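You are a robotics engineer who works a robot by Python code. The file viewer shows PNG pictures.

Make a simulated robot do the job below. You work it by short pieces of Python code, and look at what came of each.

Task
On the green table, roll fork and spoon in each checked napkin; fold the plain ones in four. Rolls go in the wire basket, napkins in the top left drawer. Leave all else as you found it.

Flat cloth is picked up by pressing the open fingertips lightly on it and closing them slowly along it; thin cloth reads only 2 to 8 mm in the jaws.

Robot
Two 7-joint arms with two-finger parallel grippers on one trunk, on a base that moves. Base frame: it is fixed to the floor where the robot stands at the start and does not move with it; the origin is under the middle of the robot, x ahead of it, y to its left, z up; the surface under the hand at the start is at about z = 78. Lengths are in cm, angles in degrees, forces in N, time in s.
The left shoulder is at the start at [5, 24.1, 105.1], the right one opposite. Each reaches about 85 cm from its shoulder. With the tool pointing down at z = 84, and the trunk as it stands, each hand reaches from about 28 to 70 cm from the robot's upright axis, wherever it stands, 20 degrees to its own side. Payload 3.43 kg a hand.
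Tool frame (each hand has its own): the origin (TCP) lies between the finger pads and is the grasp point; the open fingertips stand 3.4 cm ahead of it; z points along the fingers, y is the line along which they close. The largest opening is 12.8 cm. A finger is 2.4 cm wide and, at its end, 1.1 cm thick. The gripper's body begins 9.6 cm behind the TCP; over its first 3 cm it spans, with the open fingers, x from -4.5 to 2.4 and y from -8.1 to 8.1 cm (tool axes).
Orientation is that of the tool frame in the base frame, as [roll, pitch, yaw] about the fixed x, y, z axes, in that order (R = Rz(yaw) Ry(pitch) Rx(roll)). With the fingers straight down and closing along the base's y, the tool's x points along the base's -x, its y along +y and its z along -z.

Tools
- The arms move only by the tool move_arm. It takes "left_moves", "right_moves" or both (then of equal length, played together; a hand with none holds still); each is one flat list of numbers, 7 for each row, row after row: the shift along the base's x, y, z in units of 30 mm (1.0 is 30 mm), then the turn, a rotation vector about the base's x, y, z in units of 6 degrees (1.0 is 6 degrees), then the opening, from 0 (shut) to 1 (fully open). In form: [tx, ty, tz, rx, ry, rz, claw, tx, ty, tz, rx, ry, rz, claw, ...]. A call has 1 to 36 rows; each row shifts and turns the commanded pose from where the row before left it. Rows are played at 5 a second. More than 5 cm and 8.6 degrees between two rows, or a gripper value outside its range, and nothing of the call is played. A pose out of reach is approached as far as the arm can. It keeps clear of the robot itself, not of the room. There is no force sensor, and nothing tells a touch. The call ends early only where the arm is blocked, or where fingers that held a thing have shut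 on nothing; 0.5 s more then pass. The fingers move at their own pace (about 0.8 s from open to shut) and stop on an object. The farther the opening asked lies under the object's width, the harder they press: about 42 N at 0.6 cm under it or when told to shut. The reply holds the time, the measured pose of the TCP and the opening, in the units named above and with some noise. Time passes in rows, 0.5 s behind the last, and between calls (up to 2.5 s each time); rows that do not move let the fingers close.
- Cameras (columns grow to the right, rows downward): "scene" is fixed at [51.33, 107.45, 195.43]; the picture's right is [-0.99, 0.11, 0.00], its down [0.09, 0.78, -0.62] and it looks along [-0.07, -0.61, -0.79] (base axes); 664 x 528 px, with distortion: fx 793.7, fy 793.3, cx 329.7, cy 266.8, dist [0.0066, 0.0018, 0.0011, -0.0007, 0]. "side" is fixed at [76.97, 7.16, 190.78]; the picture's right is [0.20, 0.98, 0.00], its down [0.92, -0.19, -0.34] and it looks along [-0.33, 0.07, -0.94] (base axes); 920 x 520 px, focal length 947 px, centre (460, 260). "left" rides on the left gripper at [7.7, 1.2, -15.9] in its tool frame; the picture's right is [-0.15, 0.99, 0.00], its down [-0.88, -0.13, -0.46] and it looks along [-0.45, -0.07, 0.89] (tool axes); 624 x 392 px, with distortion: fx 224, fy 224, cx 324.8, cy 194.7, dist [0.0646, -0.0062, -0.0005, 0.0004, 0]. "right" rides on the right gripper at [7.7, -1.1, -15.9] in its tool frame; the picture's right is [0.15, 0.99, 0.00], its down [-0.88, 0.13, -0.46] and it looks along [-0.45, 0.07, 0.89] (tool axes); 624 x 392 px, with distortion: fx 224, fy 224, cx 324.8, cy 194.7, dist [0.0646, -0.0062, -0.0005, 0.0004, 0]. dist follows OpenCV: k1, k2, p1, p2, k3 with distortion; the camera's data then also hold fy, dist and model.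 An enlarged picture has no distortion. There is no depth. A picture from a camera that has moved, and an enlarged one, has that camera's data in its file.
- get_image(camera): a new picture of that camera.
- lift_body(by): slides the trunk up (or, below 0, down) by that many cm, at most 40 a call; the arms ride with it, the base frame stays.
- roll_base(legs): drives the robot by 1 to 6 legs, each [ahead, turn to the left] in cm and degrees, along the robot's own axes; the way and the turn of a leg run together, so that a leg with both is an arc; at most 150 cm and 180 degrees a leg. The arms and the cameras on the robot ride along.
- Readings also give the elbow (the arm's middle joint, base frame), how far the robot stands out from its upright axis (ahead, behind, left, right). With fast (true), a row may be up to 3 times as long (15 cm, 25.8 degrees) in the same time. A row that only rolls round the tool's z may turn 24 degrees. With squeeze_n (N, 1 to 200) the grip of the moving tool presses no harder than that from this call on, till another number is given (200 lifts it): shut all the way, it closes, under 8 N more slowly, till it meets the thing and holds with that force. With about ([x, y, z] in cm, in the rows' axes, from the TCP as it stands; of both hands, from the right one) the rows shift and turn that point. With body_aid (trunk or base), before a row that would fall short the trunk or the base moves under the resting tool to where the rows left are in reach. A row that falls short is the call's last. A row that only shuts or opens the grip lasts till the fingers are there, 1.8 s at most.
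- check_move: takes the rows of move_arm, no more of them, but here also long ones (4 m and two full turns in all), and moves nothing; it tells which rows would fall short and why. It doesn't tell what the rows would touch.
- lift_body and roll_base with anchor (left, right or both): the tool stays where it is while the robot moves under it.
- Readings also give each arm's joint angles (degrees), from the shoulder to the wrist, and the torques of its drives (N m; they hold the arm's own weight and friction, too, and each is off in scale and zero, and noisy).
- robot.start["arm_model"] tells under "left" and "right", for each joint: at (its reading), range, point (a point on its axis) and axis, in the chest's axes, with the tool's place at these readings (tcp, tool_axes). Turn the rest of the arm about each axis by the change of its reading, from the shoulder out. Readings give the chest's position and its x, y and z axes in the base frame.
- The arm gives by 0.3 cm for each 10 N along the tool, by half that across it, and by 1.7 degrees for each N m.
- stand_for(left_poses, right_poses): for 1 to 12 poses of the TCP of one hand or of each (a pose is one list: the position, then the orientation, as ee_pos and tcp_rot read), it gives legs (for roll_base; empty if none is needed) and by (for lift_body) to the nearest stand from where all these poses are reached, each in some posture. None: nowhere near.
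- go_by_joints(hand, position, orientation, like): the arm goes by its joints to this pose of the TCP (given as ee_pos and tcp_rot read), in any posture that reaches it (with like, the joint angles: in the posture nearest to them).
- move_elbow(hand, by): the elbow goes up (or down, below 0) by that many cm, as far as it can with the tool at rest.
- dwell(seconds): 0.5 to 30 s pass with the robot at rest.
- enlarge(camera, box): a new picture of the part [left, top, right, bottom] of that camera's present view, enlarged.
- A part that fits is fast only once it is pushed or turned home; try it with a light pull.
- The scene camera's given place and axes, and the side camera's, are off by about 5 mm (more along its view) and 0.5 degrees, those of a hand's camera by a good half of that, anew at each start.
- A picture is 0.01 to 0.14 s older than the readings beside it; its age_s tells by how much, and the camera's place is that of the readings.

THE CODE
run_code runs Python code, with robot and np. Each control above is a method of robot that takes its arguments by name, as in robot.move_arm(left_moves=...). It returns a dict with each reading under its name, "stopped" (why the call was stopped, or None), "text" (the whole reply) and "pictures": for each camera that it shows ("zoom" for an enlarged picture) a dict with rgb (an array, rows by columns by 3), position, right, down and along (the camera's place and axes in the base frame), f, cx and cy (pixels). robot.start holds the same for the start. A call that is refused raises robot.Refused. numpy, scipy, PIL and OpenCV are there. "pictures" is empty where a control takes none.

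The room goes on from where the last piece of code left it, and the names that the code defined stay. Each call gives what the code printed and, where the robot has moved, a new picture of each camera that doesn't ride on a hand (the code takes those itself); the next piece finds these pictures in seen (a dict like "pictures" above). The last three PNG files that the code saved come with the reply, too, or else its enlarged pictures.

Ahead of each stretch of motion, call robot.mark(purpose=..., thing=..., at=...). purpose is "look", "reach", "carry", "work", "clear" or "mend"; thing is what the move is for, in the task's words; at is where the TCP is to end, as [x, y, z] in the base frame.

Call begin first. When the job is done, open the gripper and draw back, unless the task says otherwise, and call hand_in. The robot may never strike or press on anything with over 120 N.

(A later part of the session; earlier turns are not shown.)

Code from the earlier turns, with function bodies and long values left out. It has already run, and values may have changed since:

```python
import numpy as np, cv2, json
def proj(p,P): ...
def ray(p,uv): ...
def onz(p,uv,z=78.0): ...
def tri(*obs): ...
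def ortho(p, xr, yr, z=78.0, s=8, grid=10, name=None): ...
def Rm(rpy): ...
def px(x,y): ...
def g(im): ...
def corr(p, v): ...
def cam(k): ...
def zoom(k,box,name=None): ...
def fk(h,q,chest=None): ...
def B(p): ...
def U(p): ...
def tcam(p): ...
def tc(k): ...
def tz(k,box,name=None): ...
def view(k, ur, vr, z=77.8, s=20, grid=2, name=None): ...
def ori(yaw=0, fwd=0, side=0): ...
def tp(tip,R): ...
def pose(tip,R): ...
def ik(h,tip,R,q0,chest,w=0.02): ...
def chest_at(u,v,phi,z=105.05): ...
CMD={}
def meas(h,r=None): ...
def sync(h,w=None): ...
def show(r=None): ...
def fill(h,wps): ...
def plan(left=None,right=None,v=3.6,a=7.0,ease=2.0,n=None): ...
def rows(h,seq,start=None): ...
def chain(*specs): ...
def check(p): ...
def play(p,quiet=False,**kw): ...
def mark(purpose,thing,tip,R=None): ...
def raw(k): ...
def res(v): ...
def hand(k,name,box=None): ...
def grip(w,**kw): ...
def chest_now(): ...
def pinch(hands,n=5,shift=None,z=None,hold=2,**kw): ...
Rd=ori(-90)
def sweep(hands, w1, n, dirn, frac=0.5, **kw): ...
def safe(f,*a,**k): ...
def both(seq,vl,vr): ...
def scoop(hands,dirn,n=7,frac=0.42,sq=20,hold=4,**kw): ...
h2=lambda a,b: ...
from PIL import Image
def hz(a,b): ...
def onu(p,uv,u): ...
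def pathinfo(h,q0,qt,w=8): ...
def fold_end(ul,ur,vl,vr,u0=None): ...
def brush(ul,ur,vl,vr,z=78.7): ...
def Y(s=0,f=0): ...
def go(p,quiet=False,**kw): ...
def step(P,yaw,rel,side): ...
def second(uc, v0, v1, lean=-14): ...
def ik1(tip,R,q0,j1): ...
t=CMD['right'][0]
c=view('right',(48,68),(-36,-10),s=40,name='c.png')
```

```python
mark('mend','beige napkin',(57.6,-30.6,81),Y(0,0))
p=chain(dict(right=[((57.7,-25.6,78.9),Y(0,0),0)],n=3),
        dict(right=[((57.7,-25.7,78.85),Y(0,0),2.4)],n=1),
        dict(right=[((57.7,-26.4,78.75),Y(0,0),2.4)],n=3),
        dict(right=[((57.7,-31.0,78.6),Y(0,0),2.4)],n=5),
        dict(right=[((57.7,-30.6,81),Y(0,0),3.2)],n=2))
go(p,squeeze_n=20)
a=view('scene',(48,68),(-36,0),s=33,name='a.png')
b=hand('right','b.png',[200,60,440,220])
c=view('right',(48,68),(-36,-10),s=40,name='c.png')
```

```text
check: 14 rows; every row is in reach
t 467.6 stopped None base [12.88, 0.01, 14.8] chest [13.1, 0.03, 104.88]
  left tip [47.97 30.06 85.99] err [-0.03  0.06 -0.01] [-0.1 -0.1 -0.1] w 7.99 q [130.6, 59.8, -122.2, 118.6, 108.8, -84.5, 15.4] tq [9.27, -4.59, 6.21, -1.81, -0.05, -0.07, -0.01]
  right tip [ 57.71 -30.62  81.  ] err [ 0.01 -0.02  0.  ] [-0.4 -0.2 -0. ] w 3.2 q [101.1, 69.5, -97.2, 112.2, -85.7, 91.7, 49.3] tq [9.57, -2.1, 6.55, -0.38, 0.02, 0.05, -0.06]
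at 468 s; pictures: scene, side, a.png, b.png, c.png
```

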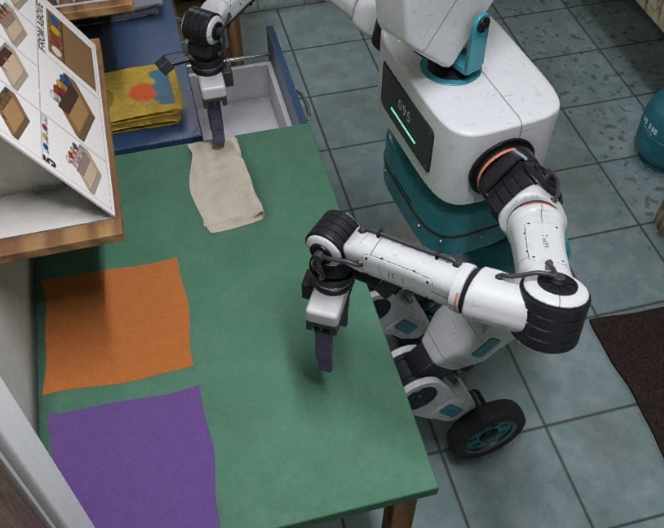

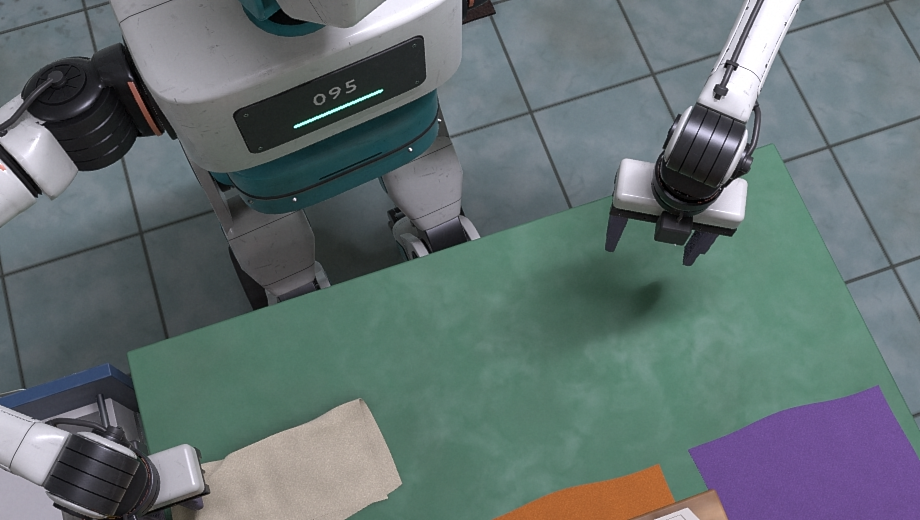

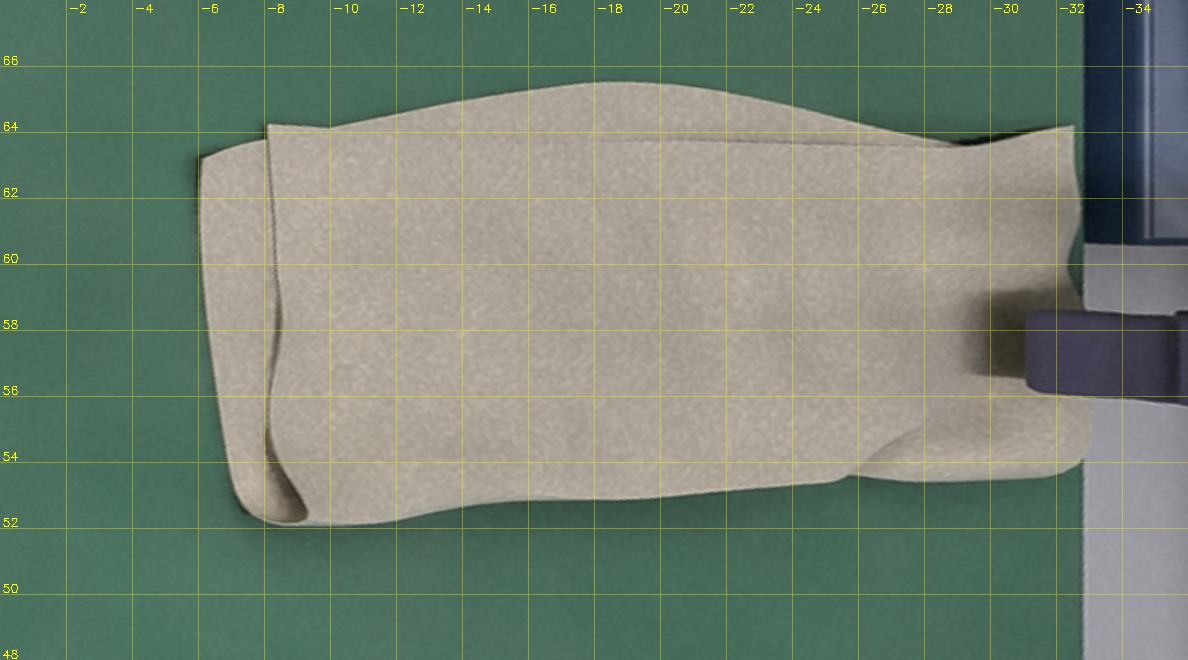

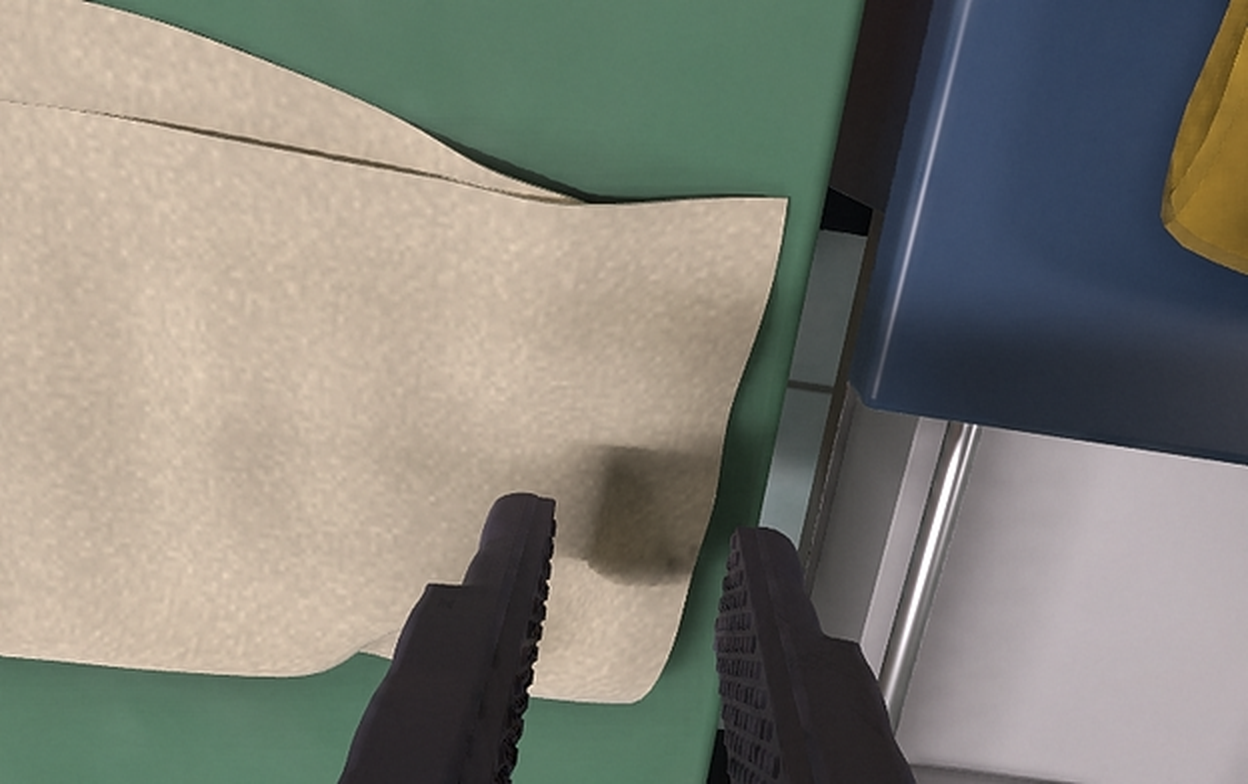

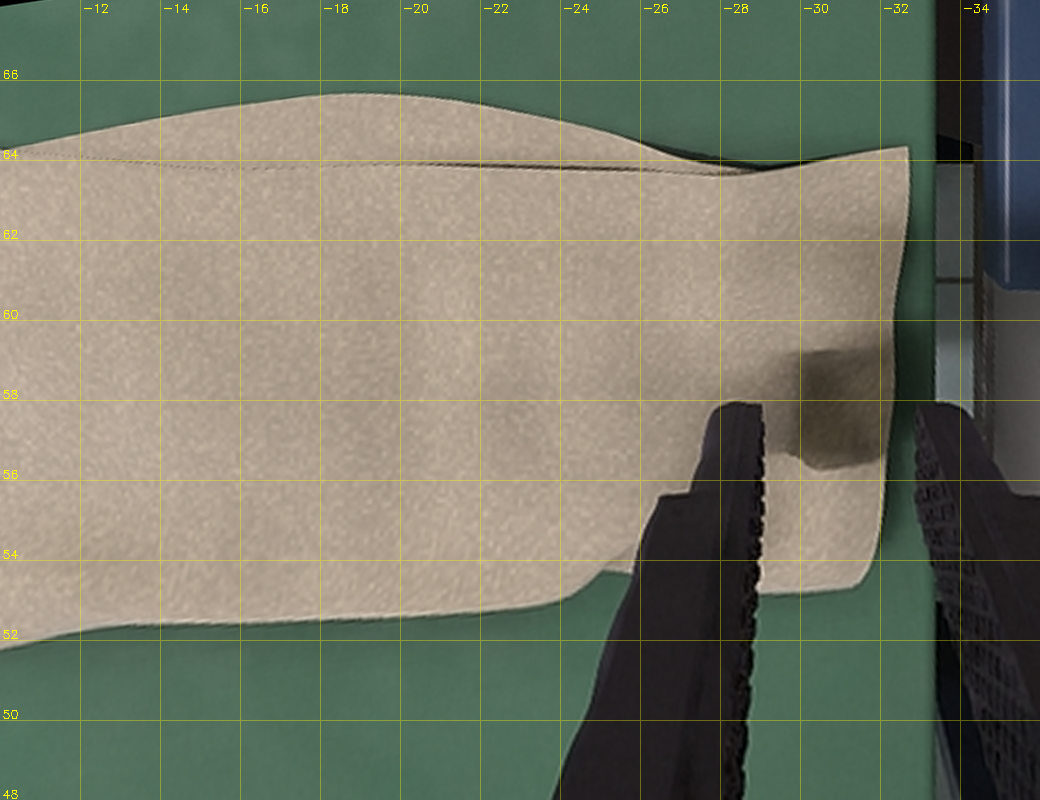

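```python
mark('mend','beige napkin',(59,-9.3,78.3),Rd)
p=chain(dict(right=[((58.3,-22,82.5),ori(-135),4.4),((59,-12.2,80.3),Rd,5.2),((59,-11.6,79.0),Rd,5.2)]),
        dict(right=[((59,-11.6,78.3),Rd,5.2)],n=3),
        dict(right=[((59,-9.4,78.3),Rd,5.2)],n=6))
go(p)
a=view('scene',(48,68),(-36,0),s=33,name='a.png')
b=view('right',(48,68),(-22,0),s=40,name='b.png')
c=view('side',(48,68),(-36,0),s=33,name='c.png')
```

```text
check: 26 rows; every row is in reach
t 473.2 stopped None base [12.88, 0.01, 14.8] chest [13.1, 0.03, 104.94]
  left tip [47.97 30.05 85.99] err [-0.03  0.05 -0.01] [-0.1 -0.1 -0.1] w 7.99 q [130.6, 59.8, -122.3, 118.6, 108.8, -84.4, 15.4] tq [9.17, -4.42, 6.26, -2.1, -0.05, -0.08, -0.02]
  right tip [59.01 -9.42 78.28] err [ 0.01 -0.02 -0.02] [-0.1 -0.   0.2] w 5.11 q [94.8, 34.2, -95.4, 102.3, -86.7, 86.6, -15.6] tq [13.15, -0.63, 6.87, -0.23, 0.03, -0.05, -0.05]
at 473 s; pictures: scene, side, a.png, b.png, c.png
```

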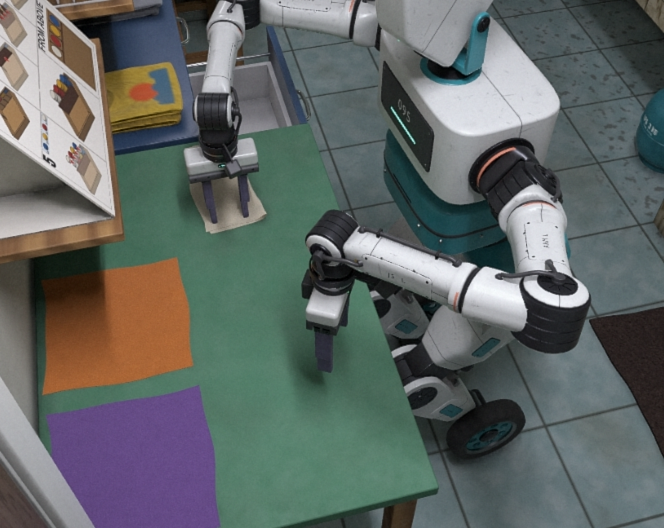

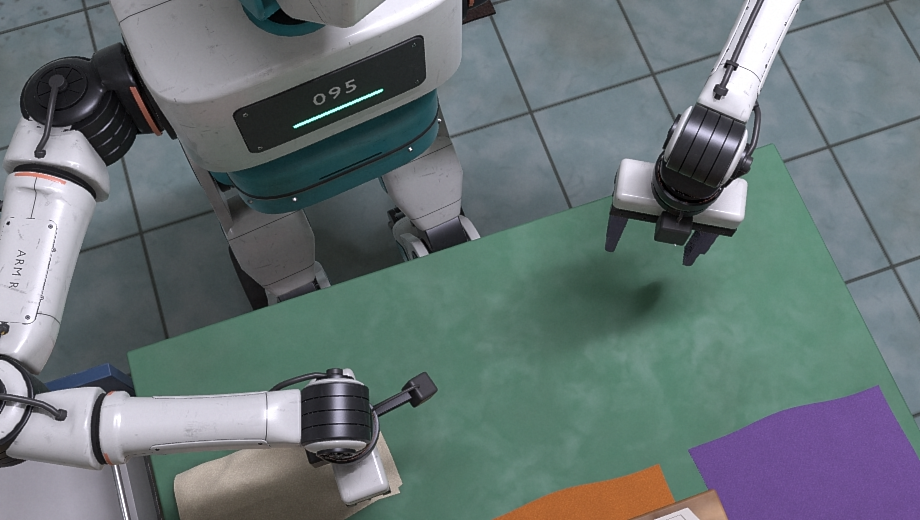

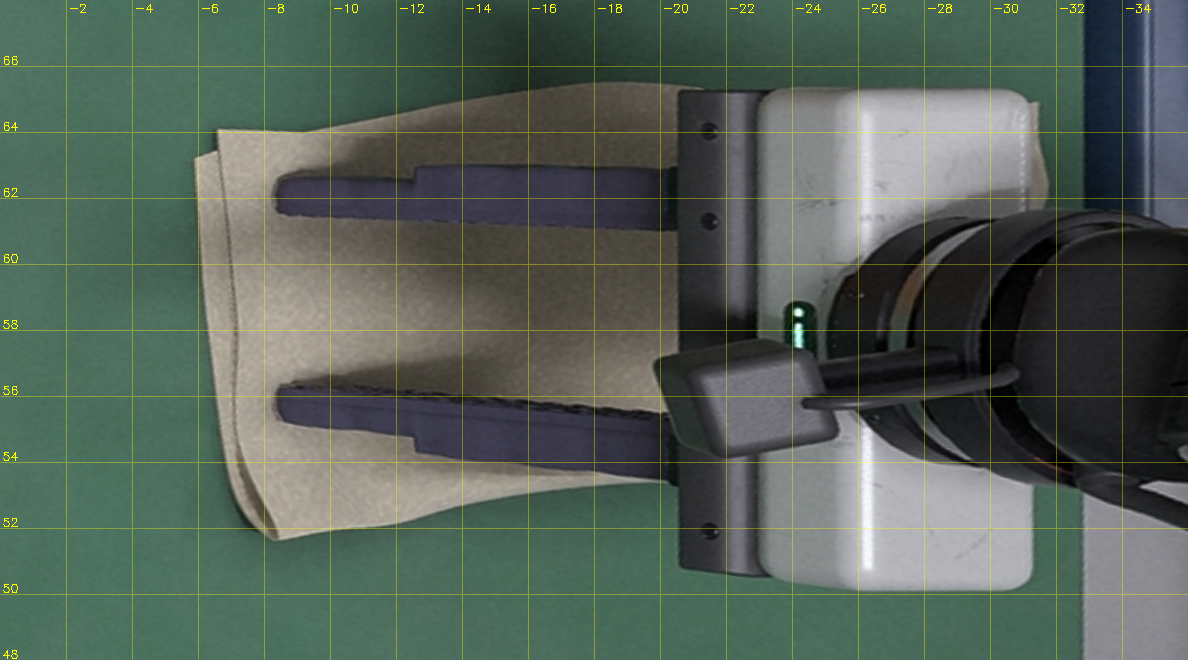

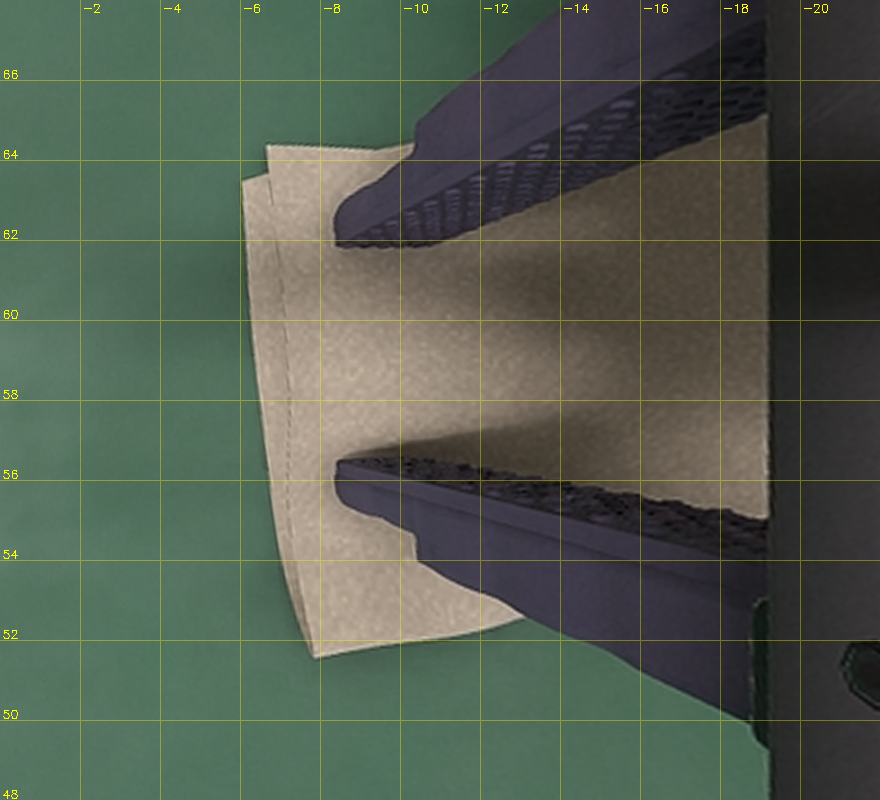

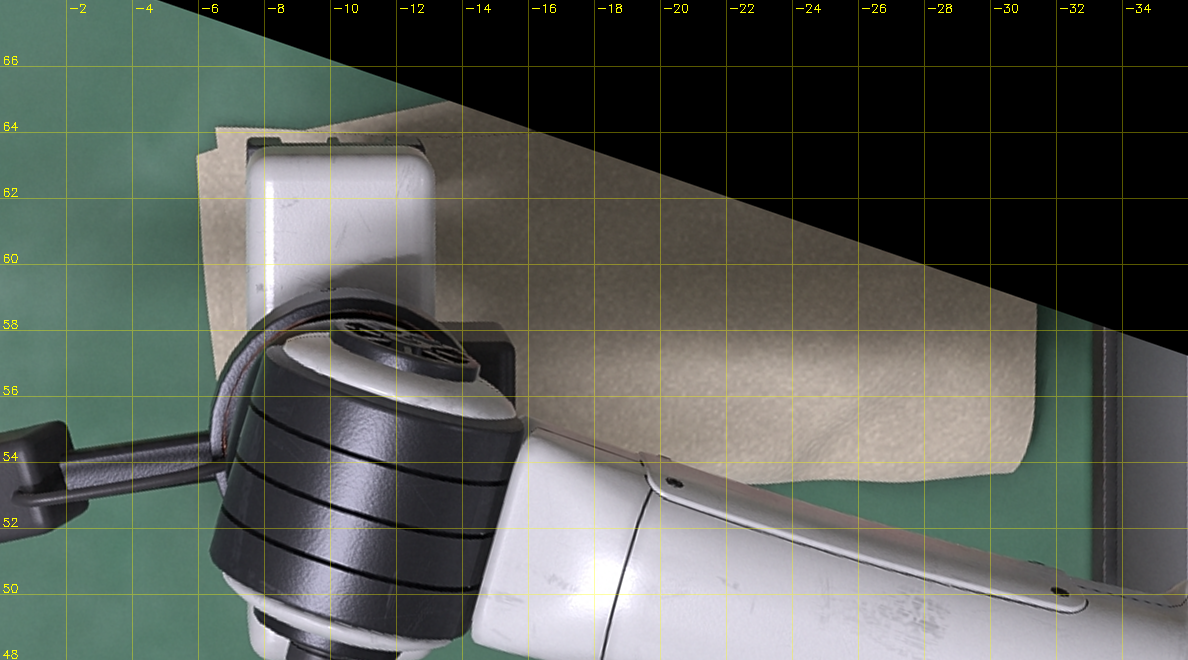

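```python
go(chain(dict(right=[((59,-9.3,78.2),Rd,5.2),((59,-8.75,78.2),Rd,5.2)],n=3)))
def zs(n=6):
    out=[]
    for i in range(n):
        r=robot.get_image(camera='right')
        if 'right_ee_pos' in r: out.append(meas('right',r)[0][2])
    return np.round(out,2)
print(zs())
go(chain(dict(right=[((59,-8.75,77.9),Rd,5.2)],n=2)))
print(zs())
b=view('right',(48,68),(-22,0),s=40,name='b.png')
```

```text
check: 3 rows; every row is in reach
t 474.3 stopped None base [12.88, 0.01, 14.8] chest [13.08, 0.01, 104.94]
  left tip [47.95 30.05 86.  ] err [-0.05  0.05  0.  ] [-0.1 -0.1 -0.1] w 7.99 q [130.6, 59.8, -122.3, 118.6, 108.8, -84.4, 15.4] tq [9.16, -4.17, 6.0, -2.07, -0.05, -0.06, 0.03]
  right tip [58.99 -8.78 78.23] err [-0.01 -0.03  0.03] [-0.1 -0.1  0.2] w 5.11 q [94.7, 33.1, -95.4, 101.8, -86.8, 86.6, -15.1] tq [12.31, -1.2, 6.54, -0.09, 0.1, -0.32, 0.0]
[]
check: 2 rows; every row is in reach
t 474.7 stopped None base [12.88, 0.01, 14.8] chest [13.06, 0.01, 104.95]
  left tip [47.93 30.05 86.01] err [-0.07  0.05  0.01] [-0.1 -0.1 -0.1] w 7.99 q [130.6, 59.8, -122.3, 118.6, 108.8, -84.4, 15.4] tq [9.31, -4.16, 5.99, -1.9, -0.03, 0.04, -0.02]
  right tip [58.99 -8.79 78.21] err [-0.01 -0.04  0.31] [-0.1 -0.1  0.2] w 5.11 q [94.6, 33.1, -95.4, 101.8, -86.9, 86.5, -15.1] tq [10.47, -0.53, 5.39, 0.19, 0.01, -0.65, -0.05]
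[]
at 475 s; pictures: scene, side, b.png
```

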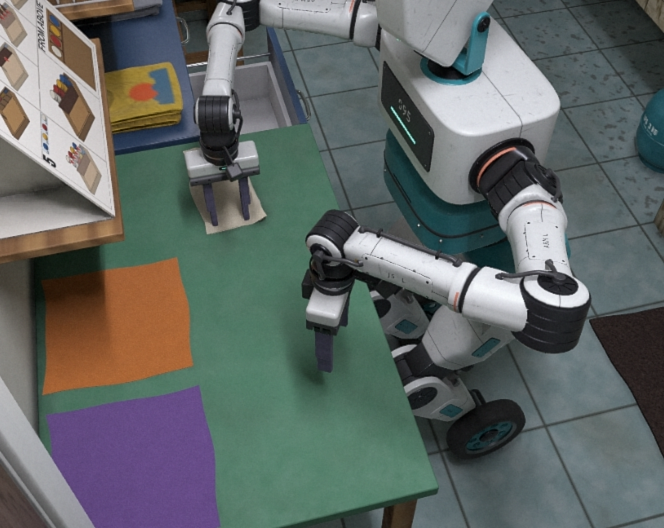

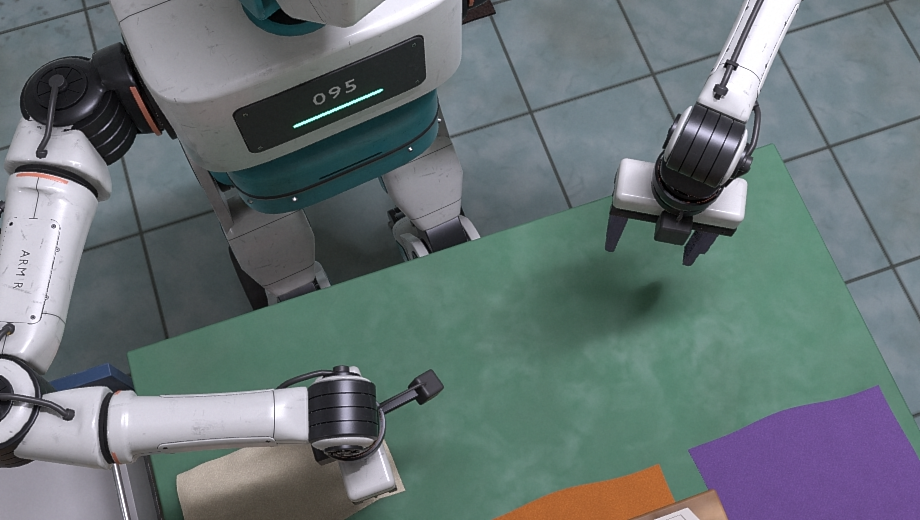

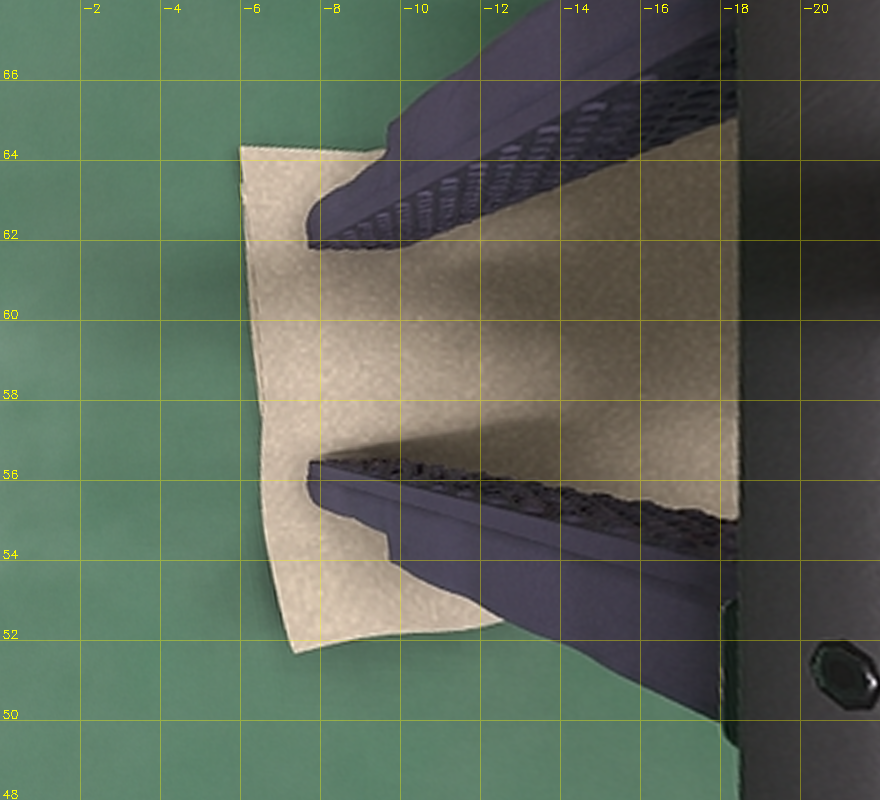

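```python
mark('reach','beige napkin',(57.7,-8.25,77.8),Y(-1.0,0))
p=chain(dict(right=[((59,-8.7,79.8),Rd,5.0),((58.2,-8.4,80.6),ori(-135),4.6),((57.7,-8.25,79.8),Y(-1,0),4.6),((57.7,-8.25,78.7),Y(-1,0),4.6)]),
        dict(right=[((57.7,-8.25,77.8),Y(-1.0,0),4.6)],n=3))
go(p)
b=view('right',(50,68),(-18,0),s=40,name='b.png')
```

```text
check: 21 rows; every row is in reach
t 479.6 stopped None base [12.88, 0.01, 14.8] chest [13.05, 0.03, 105.01]
  left tip [47.93 30.06 85.99] err [-0.07  0.06 -0.01] [-0.1 -0.1 -0.1] w 7.99 q [130.5, 59.8, -122.3, 118.7, 108.7, -84.3, 15.4] tq [9.29, -4.55, 6.08, -2.11, -0.04, -0.06, 0.01]
  right tip [57.66 -8.27 78.11] err [-0.04 -0.02  0.31] [-0.4 -0.1 -0.1] w 4.57 q [97.9, 31.4, -99.6, 103.6, -85.0, 84.5, 78.1] tq [10.91, -0.99, 5.02, -0.17, -0.11, -0.35, -0.01]
at 480 s; pictures: scene, side, b.png
```

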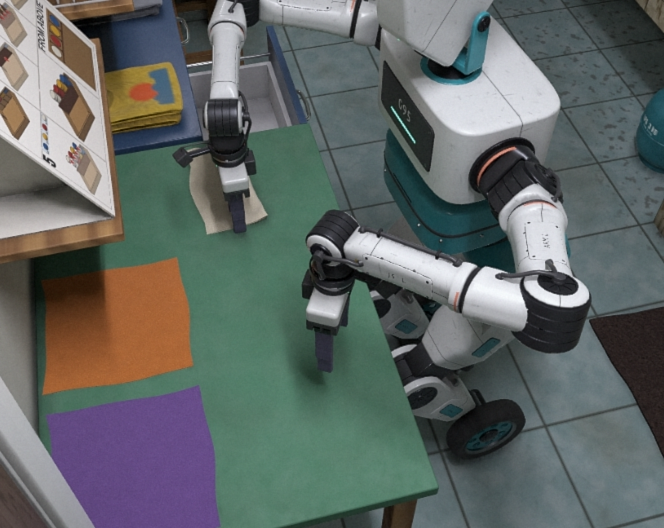

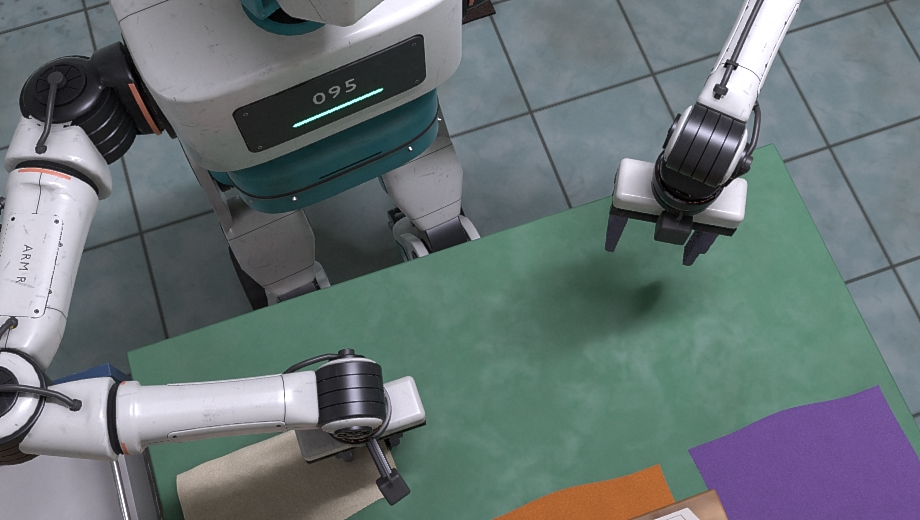

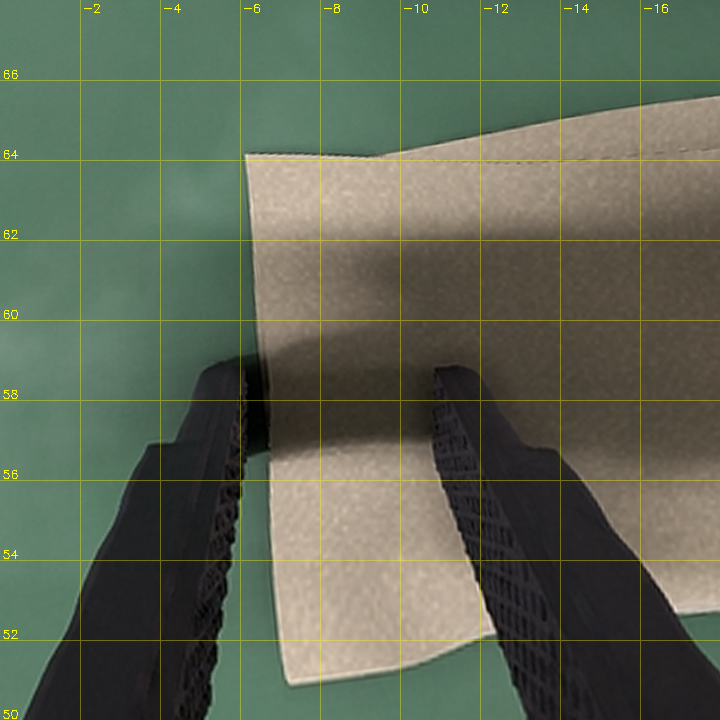

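```python
t0=CMD['right'][0].copy(); R_=CMD['right'][1]
def close_rows(h,t0,R_,w0,Ws,d,frac=0.48):
    Wl=[CMD[h][2]]+list(Ws[:-1])
    return {h:[[t0+np.asarray(d,float)*(w0-(0.5*a+0.5*b))*frac,R_,a] for a,b in zip(Ws,Wl)]}
play(close_rows('right',t0,R_,4.6,[4.1,3.6,3.1,2.6,2.6],(0,-1,0)),squeeze_n=30)
c=hand('right','c.png',[270,90,390,220]); Image.fromarray(c['rgb']).resize((c['rgb'].shape[1]*2,c['rgb'].shape[0]*2),Image.LANCZOS).save('c.png')
Image.fromarray(tz('scene',[195,180,285,250])['rgb']).resize((1100,860),Image.LANCZOS).save('a.png')
```

```text
t 480.9 stopped None base [12.88, 0.02, 14.8] chest [13.06, 0.06, 105.01]
  left tip [47.94 30.09 85.99] err [-0.06  0.09 -0.01] [-0.1 -0.1 -0.1] w 7.99 q [130.5, 59.8, -122.3, 118.7, 108.7, -84.3, 15.4] tq [9.39, -4.2, 5.8, -1.83, -0.01, -0.09, -0.02]
  right tip [57.69 -8.99 78.14] err [-0.01  0.22  0.34] [ 0.1 -0.  -0.1] w 2.34 q [97.9, 33.2, -99.5, 104.5, -85.0, 84.3, 77.4] tq [10.58, 1.15, 4.32, 0.02, -0.2, 0.6, -0.03]
at 481 s; pictures: scene, side, c.png, a.png
```

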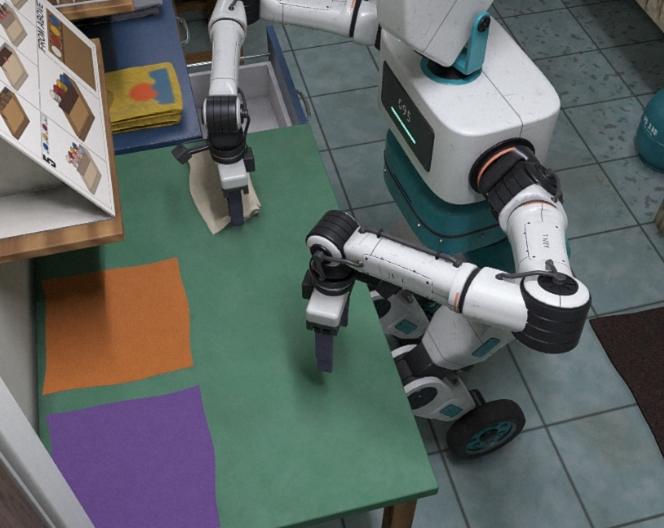

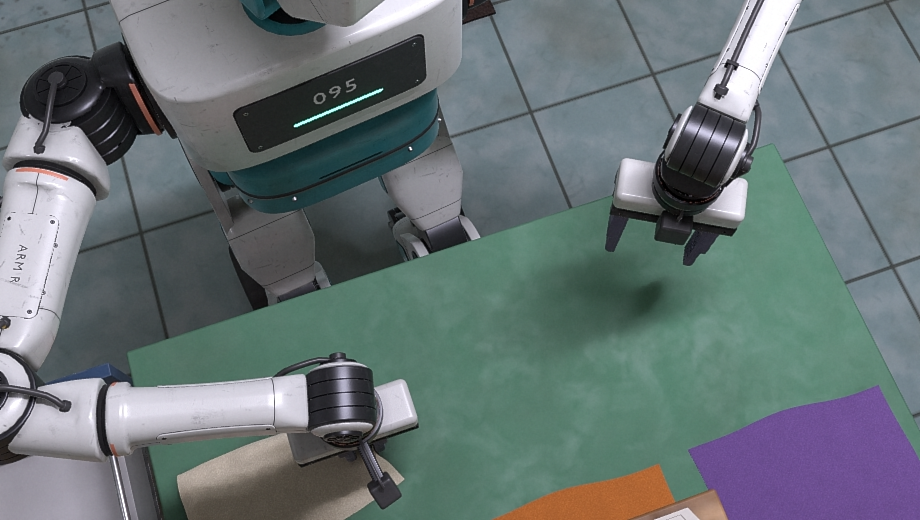

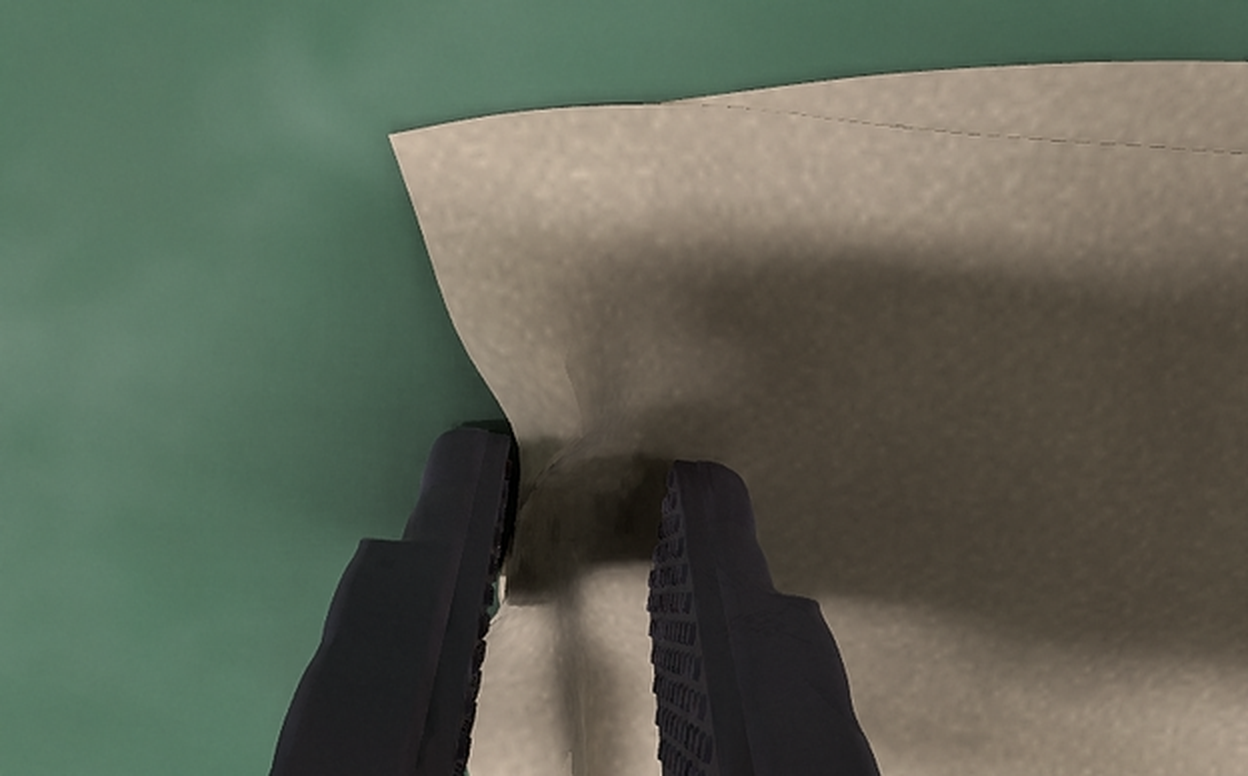

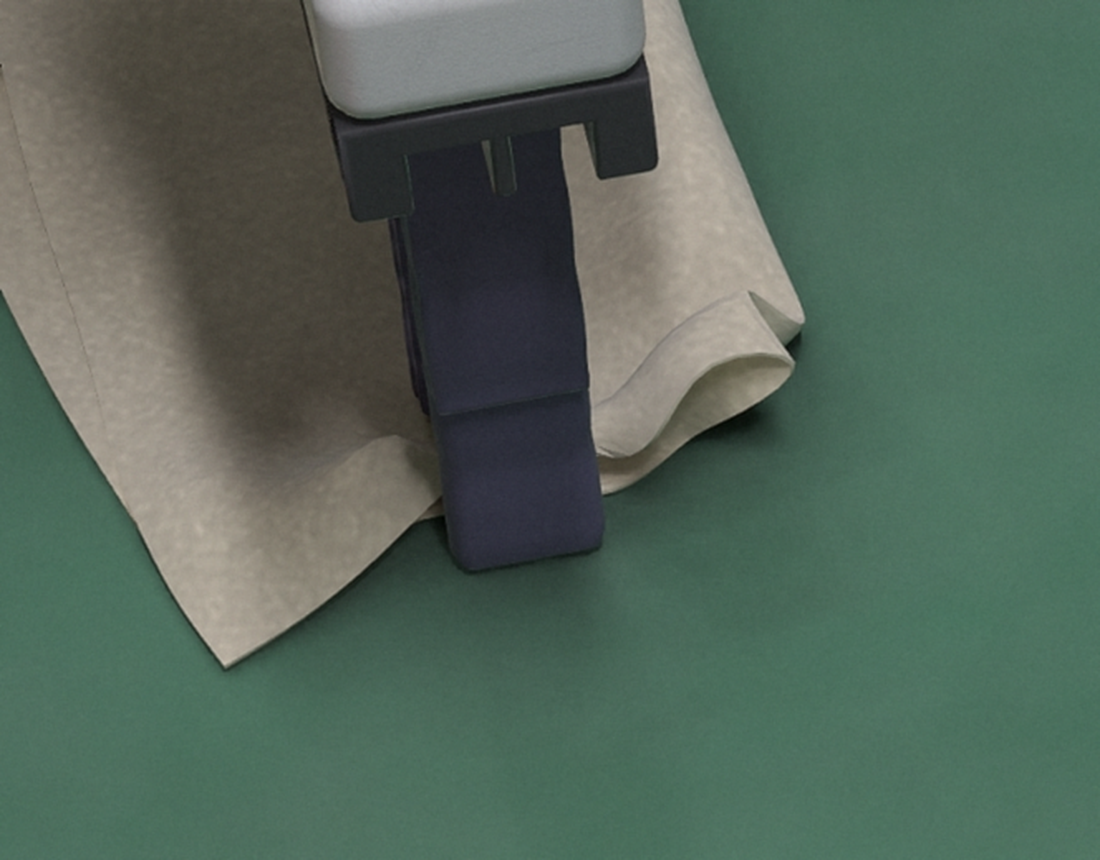

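```python
p=close_rows('right',t0,R_,4.6,[1.9,1.3,0,0,0,0],(0,-1,0))
for i,s in enumerate(p['right']):
    if i>=3: s[0]=s[0]+np.array([0,0.1,0.15])
play(p,squeeze_n=30)
c=hand('right','c.png',[270,90,390,220]); Image.fromarray(c['rgb']).resize((c['rgb'].shape[1]*2,c['rgb'].shape[0]*2),Image.LANCZOS).save('c.png')
Image.fromarray(tz('scene',[195,180,285,250])['rgb']).resize((1100,860),Image.LANCZOS).save('a.png')
```

```text
t 482.3 stopped None base [12.87, 0.02, 14.8] chest [13.06, 0.05, 105.01]
  left tip [47.94 30.07 86.  ] err [-0.06  0.07  0.  ] [-0.1 -0.1 -0.1] w 7.99 q [130.5, 59.8, -122.3, 118.7, 108.7, -84.3, 15.4] tq [9.18, -4.43, 5.88, -2.1, -0.05, -0.02, -0.02]
  right tip [ 57.65 -10.23  78.18] err [-0.05  0.13  0.23] [ 0.2 -0.3 -0.1] w 0.25 q [98.1, 35.6, -99.6, 106.2, -85.5, 84.2, 76.7] tq [11.28, 1.08, 4.99, -0.42, -0.4, 0.56, -0.04]
at 482 s; pictures: scene, side, c.png, a.png
```

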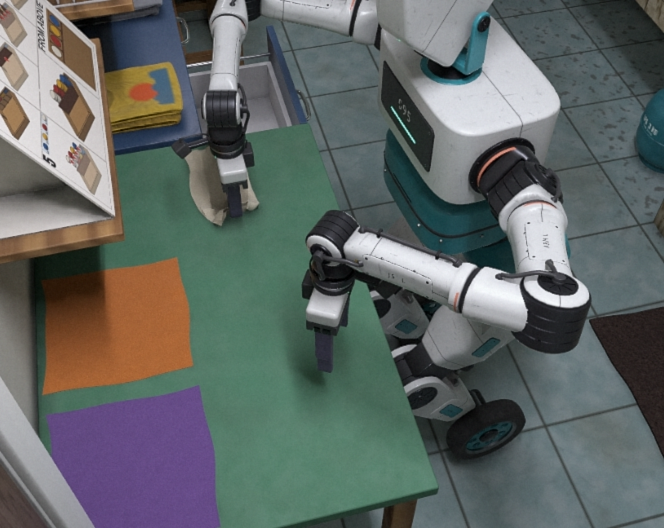

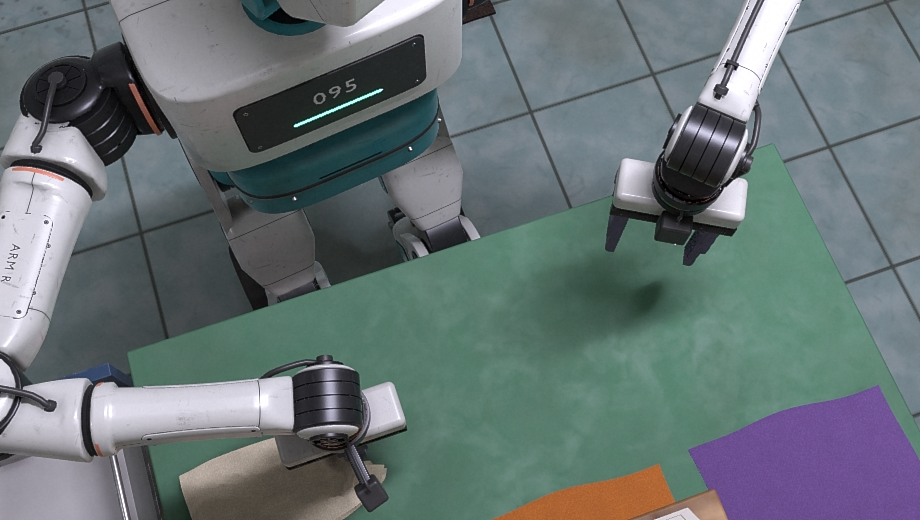

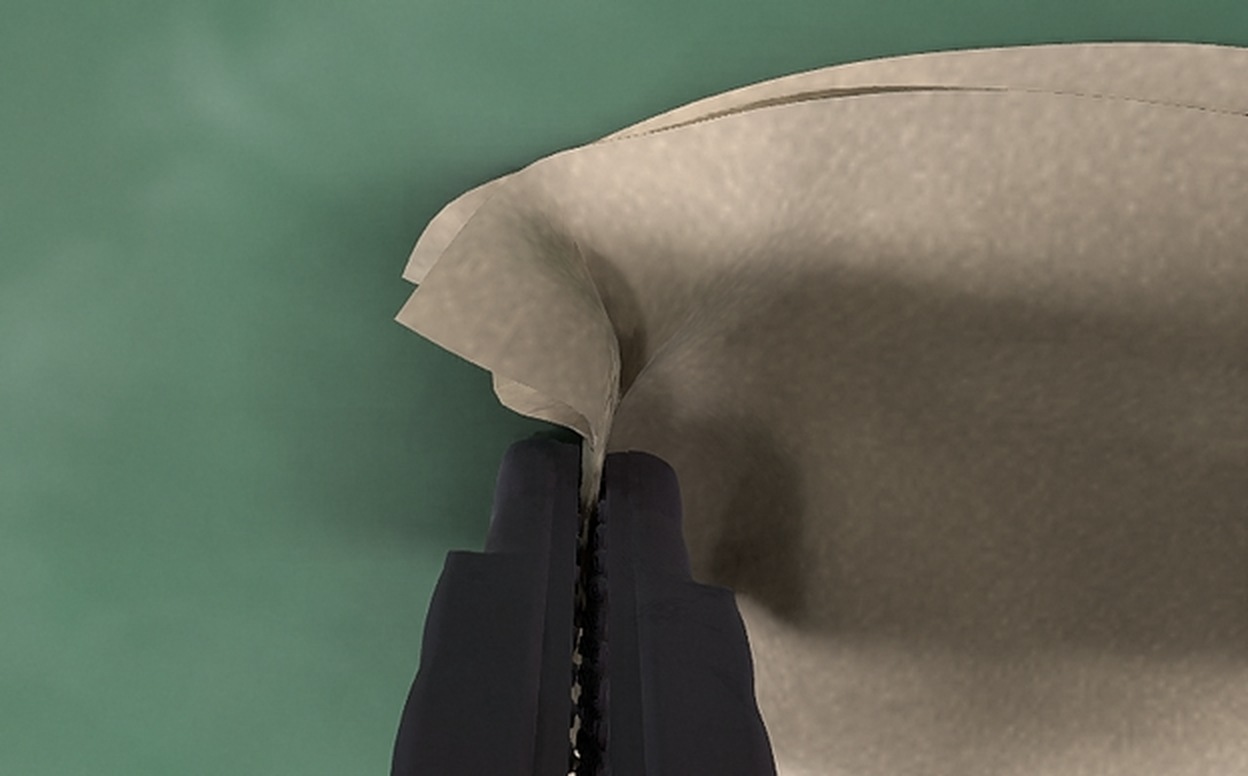

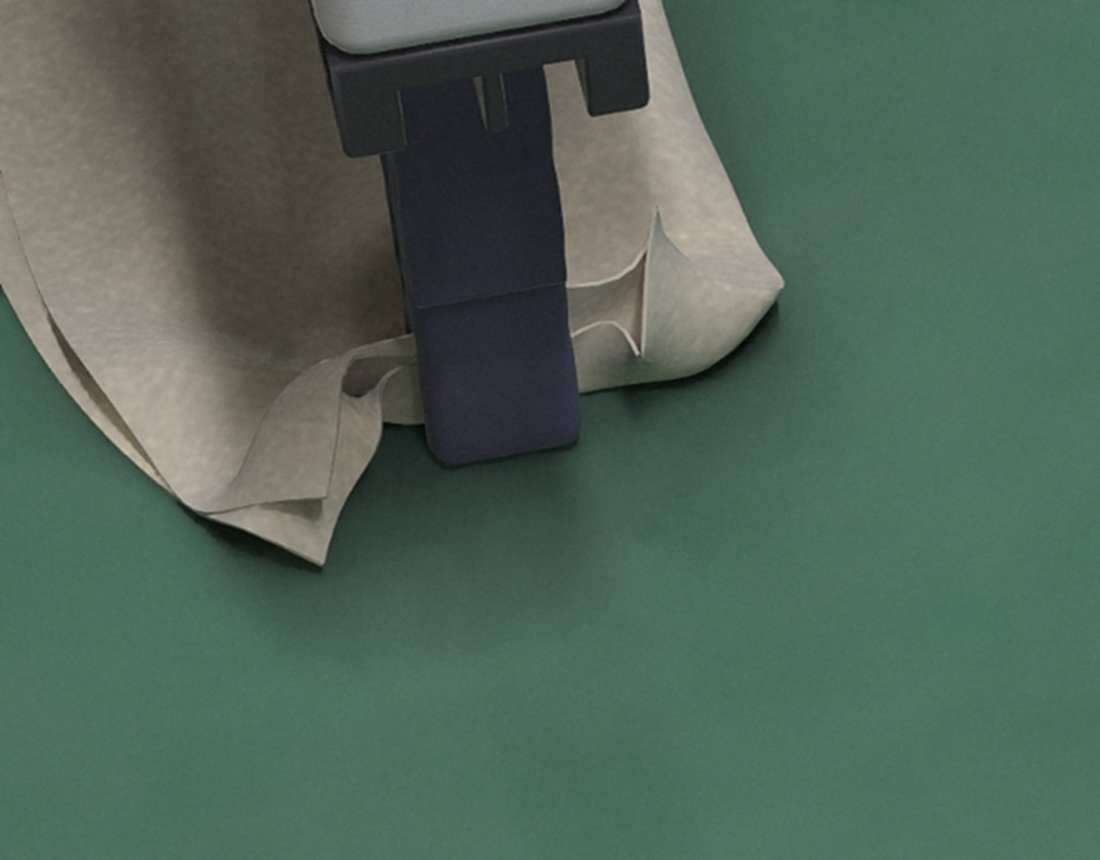

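```python
mark('work','beige napkin',(58.6,-27.5,79.3),Y(12,0))
go(chain(dict(right=[((57.7,-10.9,80.2),Y(0,0),0),((57.9,-13.4,83.7),Y(2,0),0),((58.2,-18.6,86.0),Y(6,0),0)],v=1.3)))
c=hand('right','c.png',[220,60,440,220])
Image.fromarray(tz('scene',[170,130,290,230])['rgb']).resize((1100,916),Image.LANCZOS).save('a.png')
b=view('side',(48,68),(-36,0),s=33,name='b.png')
```

```text
check: 12 rows; every row is in reach
t 485.1 stopped None base [12.88, 0.02, 14.8] chest [13.1, 0.04, 105.01]
  left tip [47.97 30.06 85.99] err [-0.03  0.06 -0.01] [-0.1 -0.1 -0.1] w 7.99 q [130.5, 59.9, -122.3, 118.7, 108.7, -84.3, 15.4] tq [9.22, -4.83, 6.14, -1.74, -0.05, -0.05, 0.03]
  right tip [ 58.18 -18.69  85.98] err [-0.02 -0.09 -0.02] [-0.3 -0.1  0.1] w 0.22 q [103.7, 54.6, -92.4, 109.8, -77.0, 90.5, 62.4] tq [11.06, -1.4, 6.33, -0.4, -0.06, -0.14, 0.05]
at 485 s; pictures: scene, side, c.png, a.png, b.png
```

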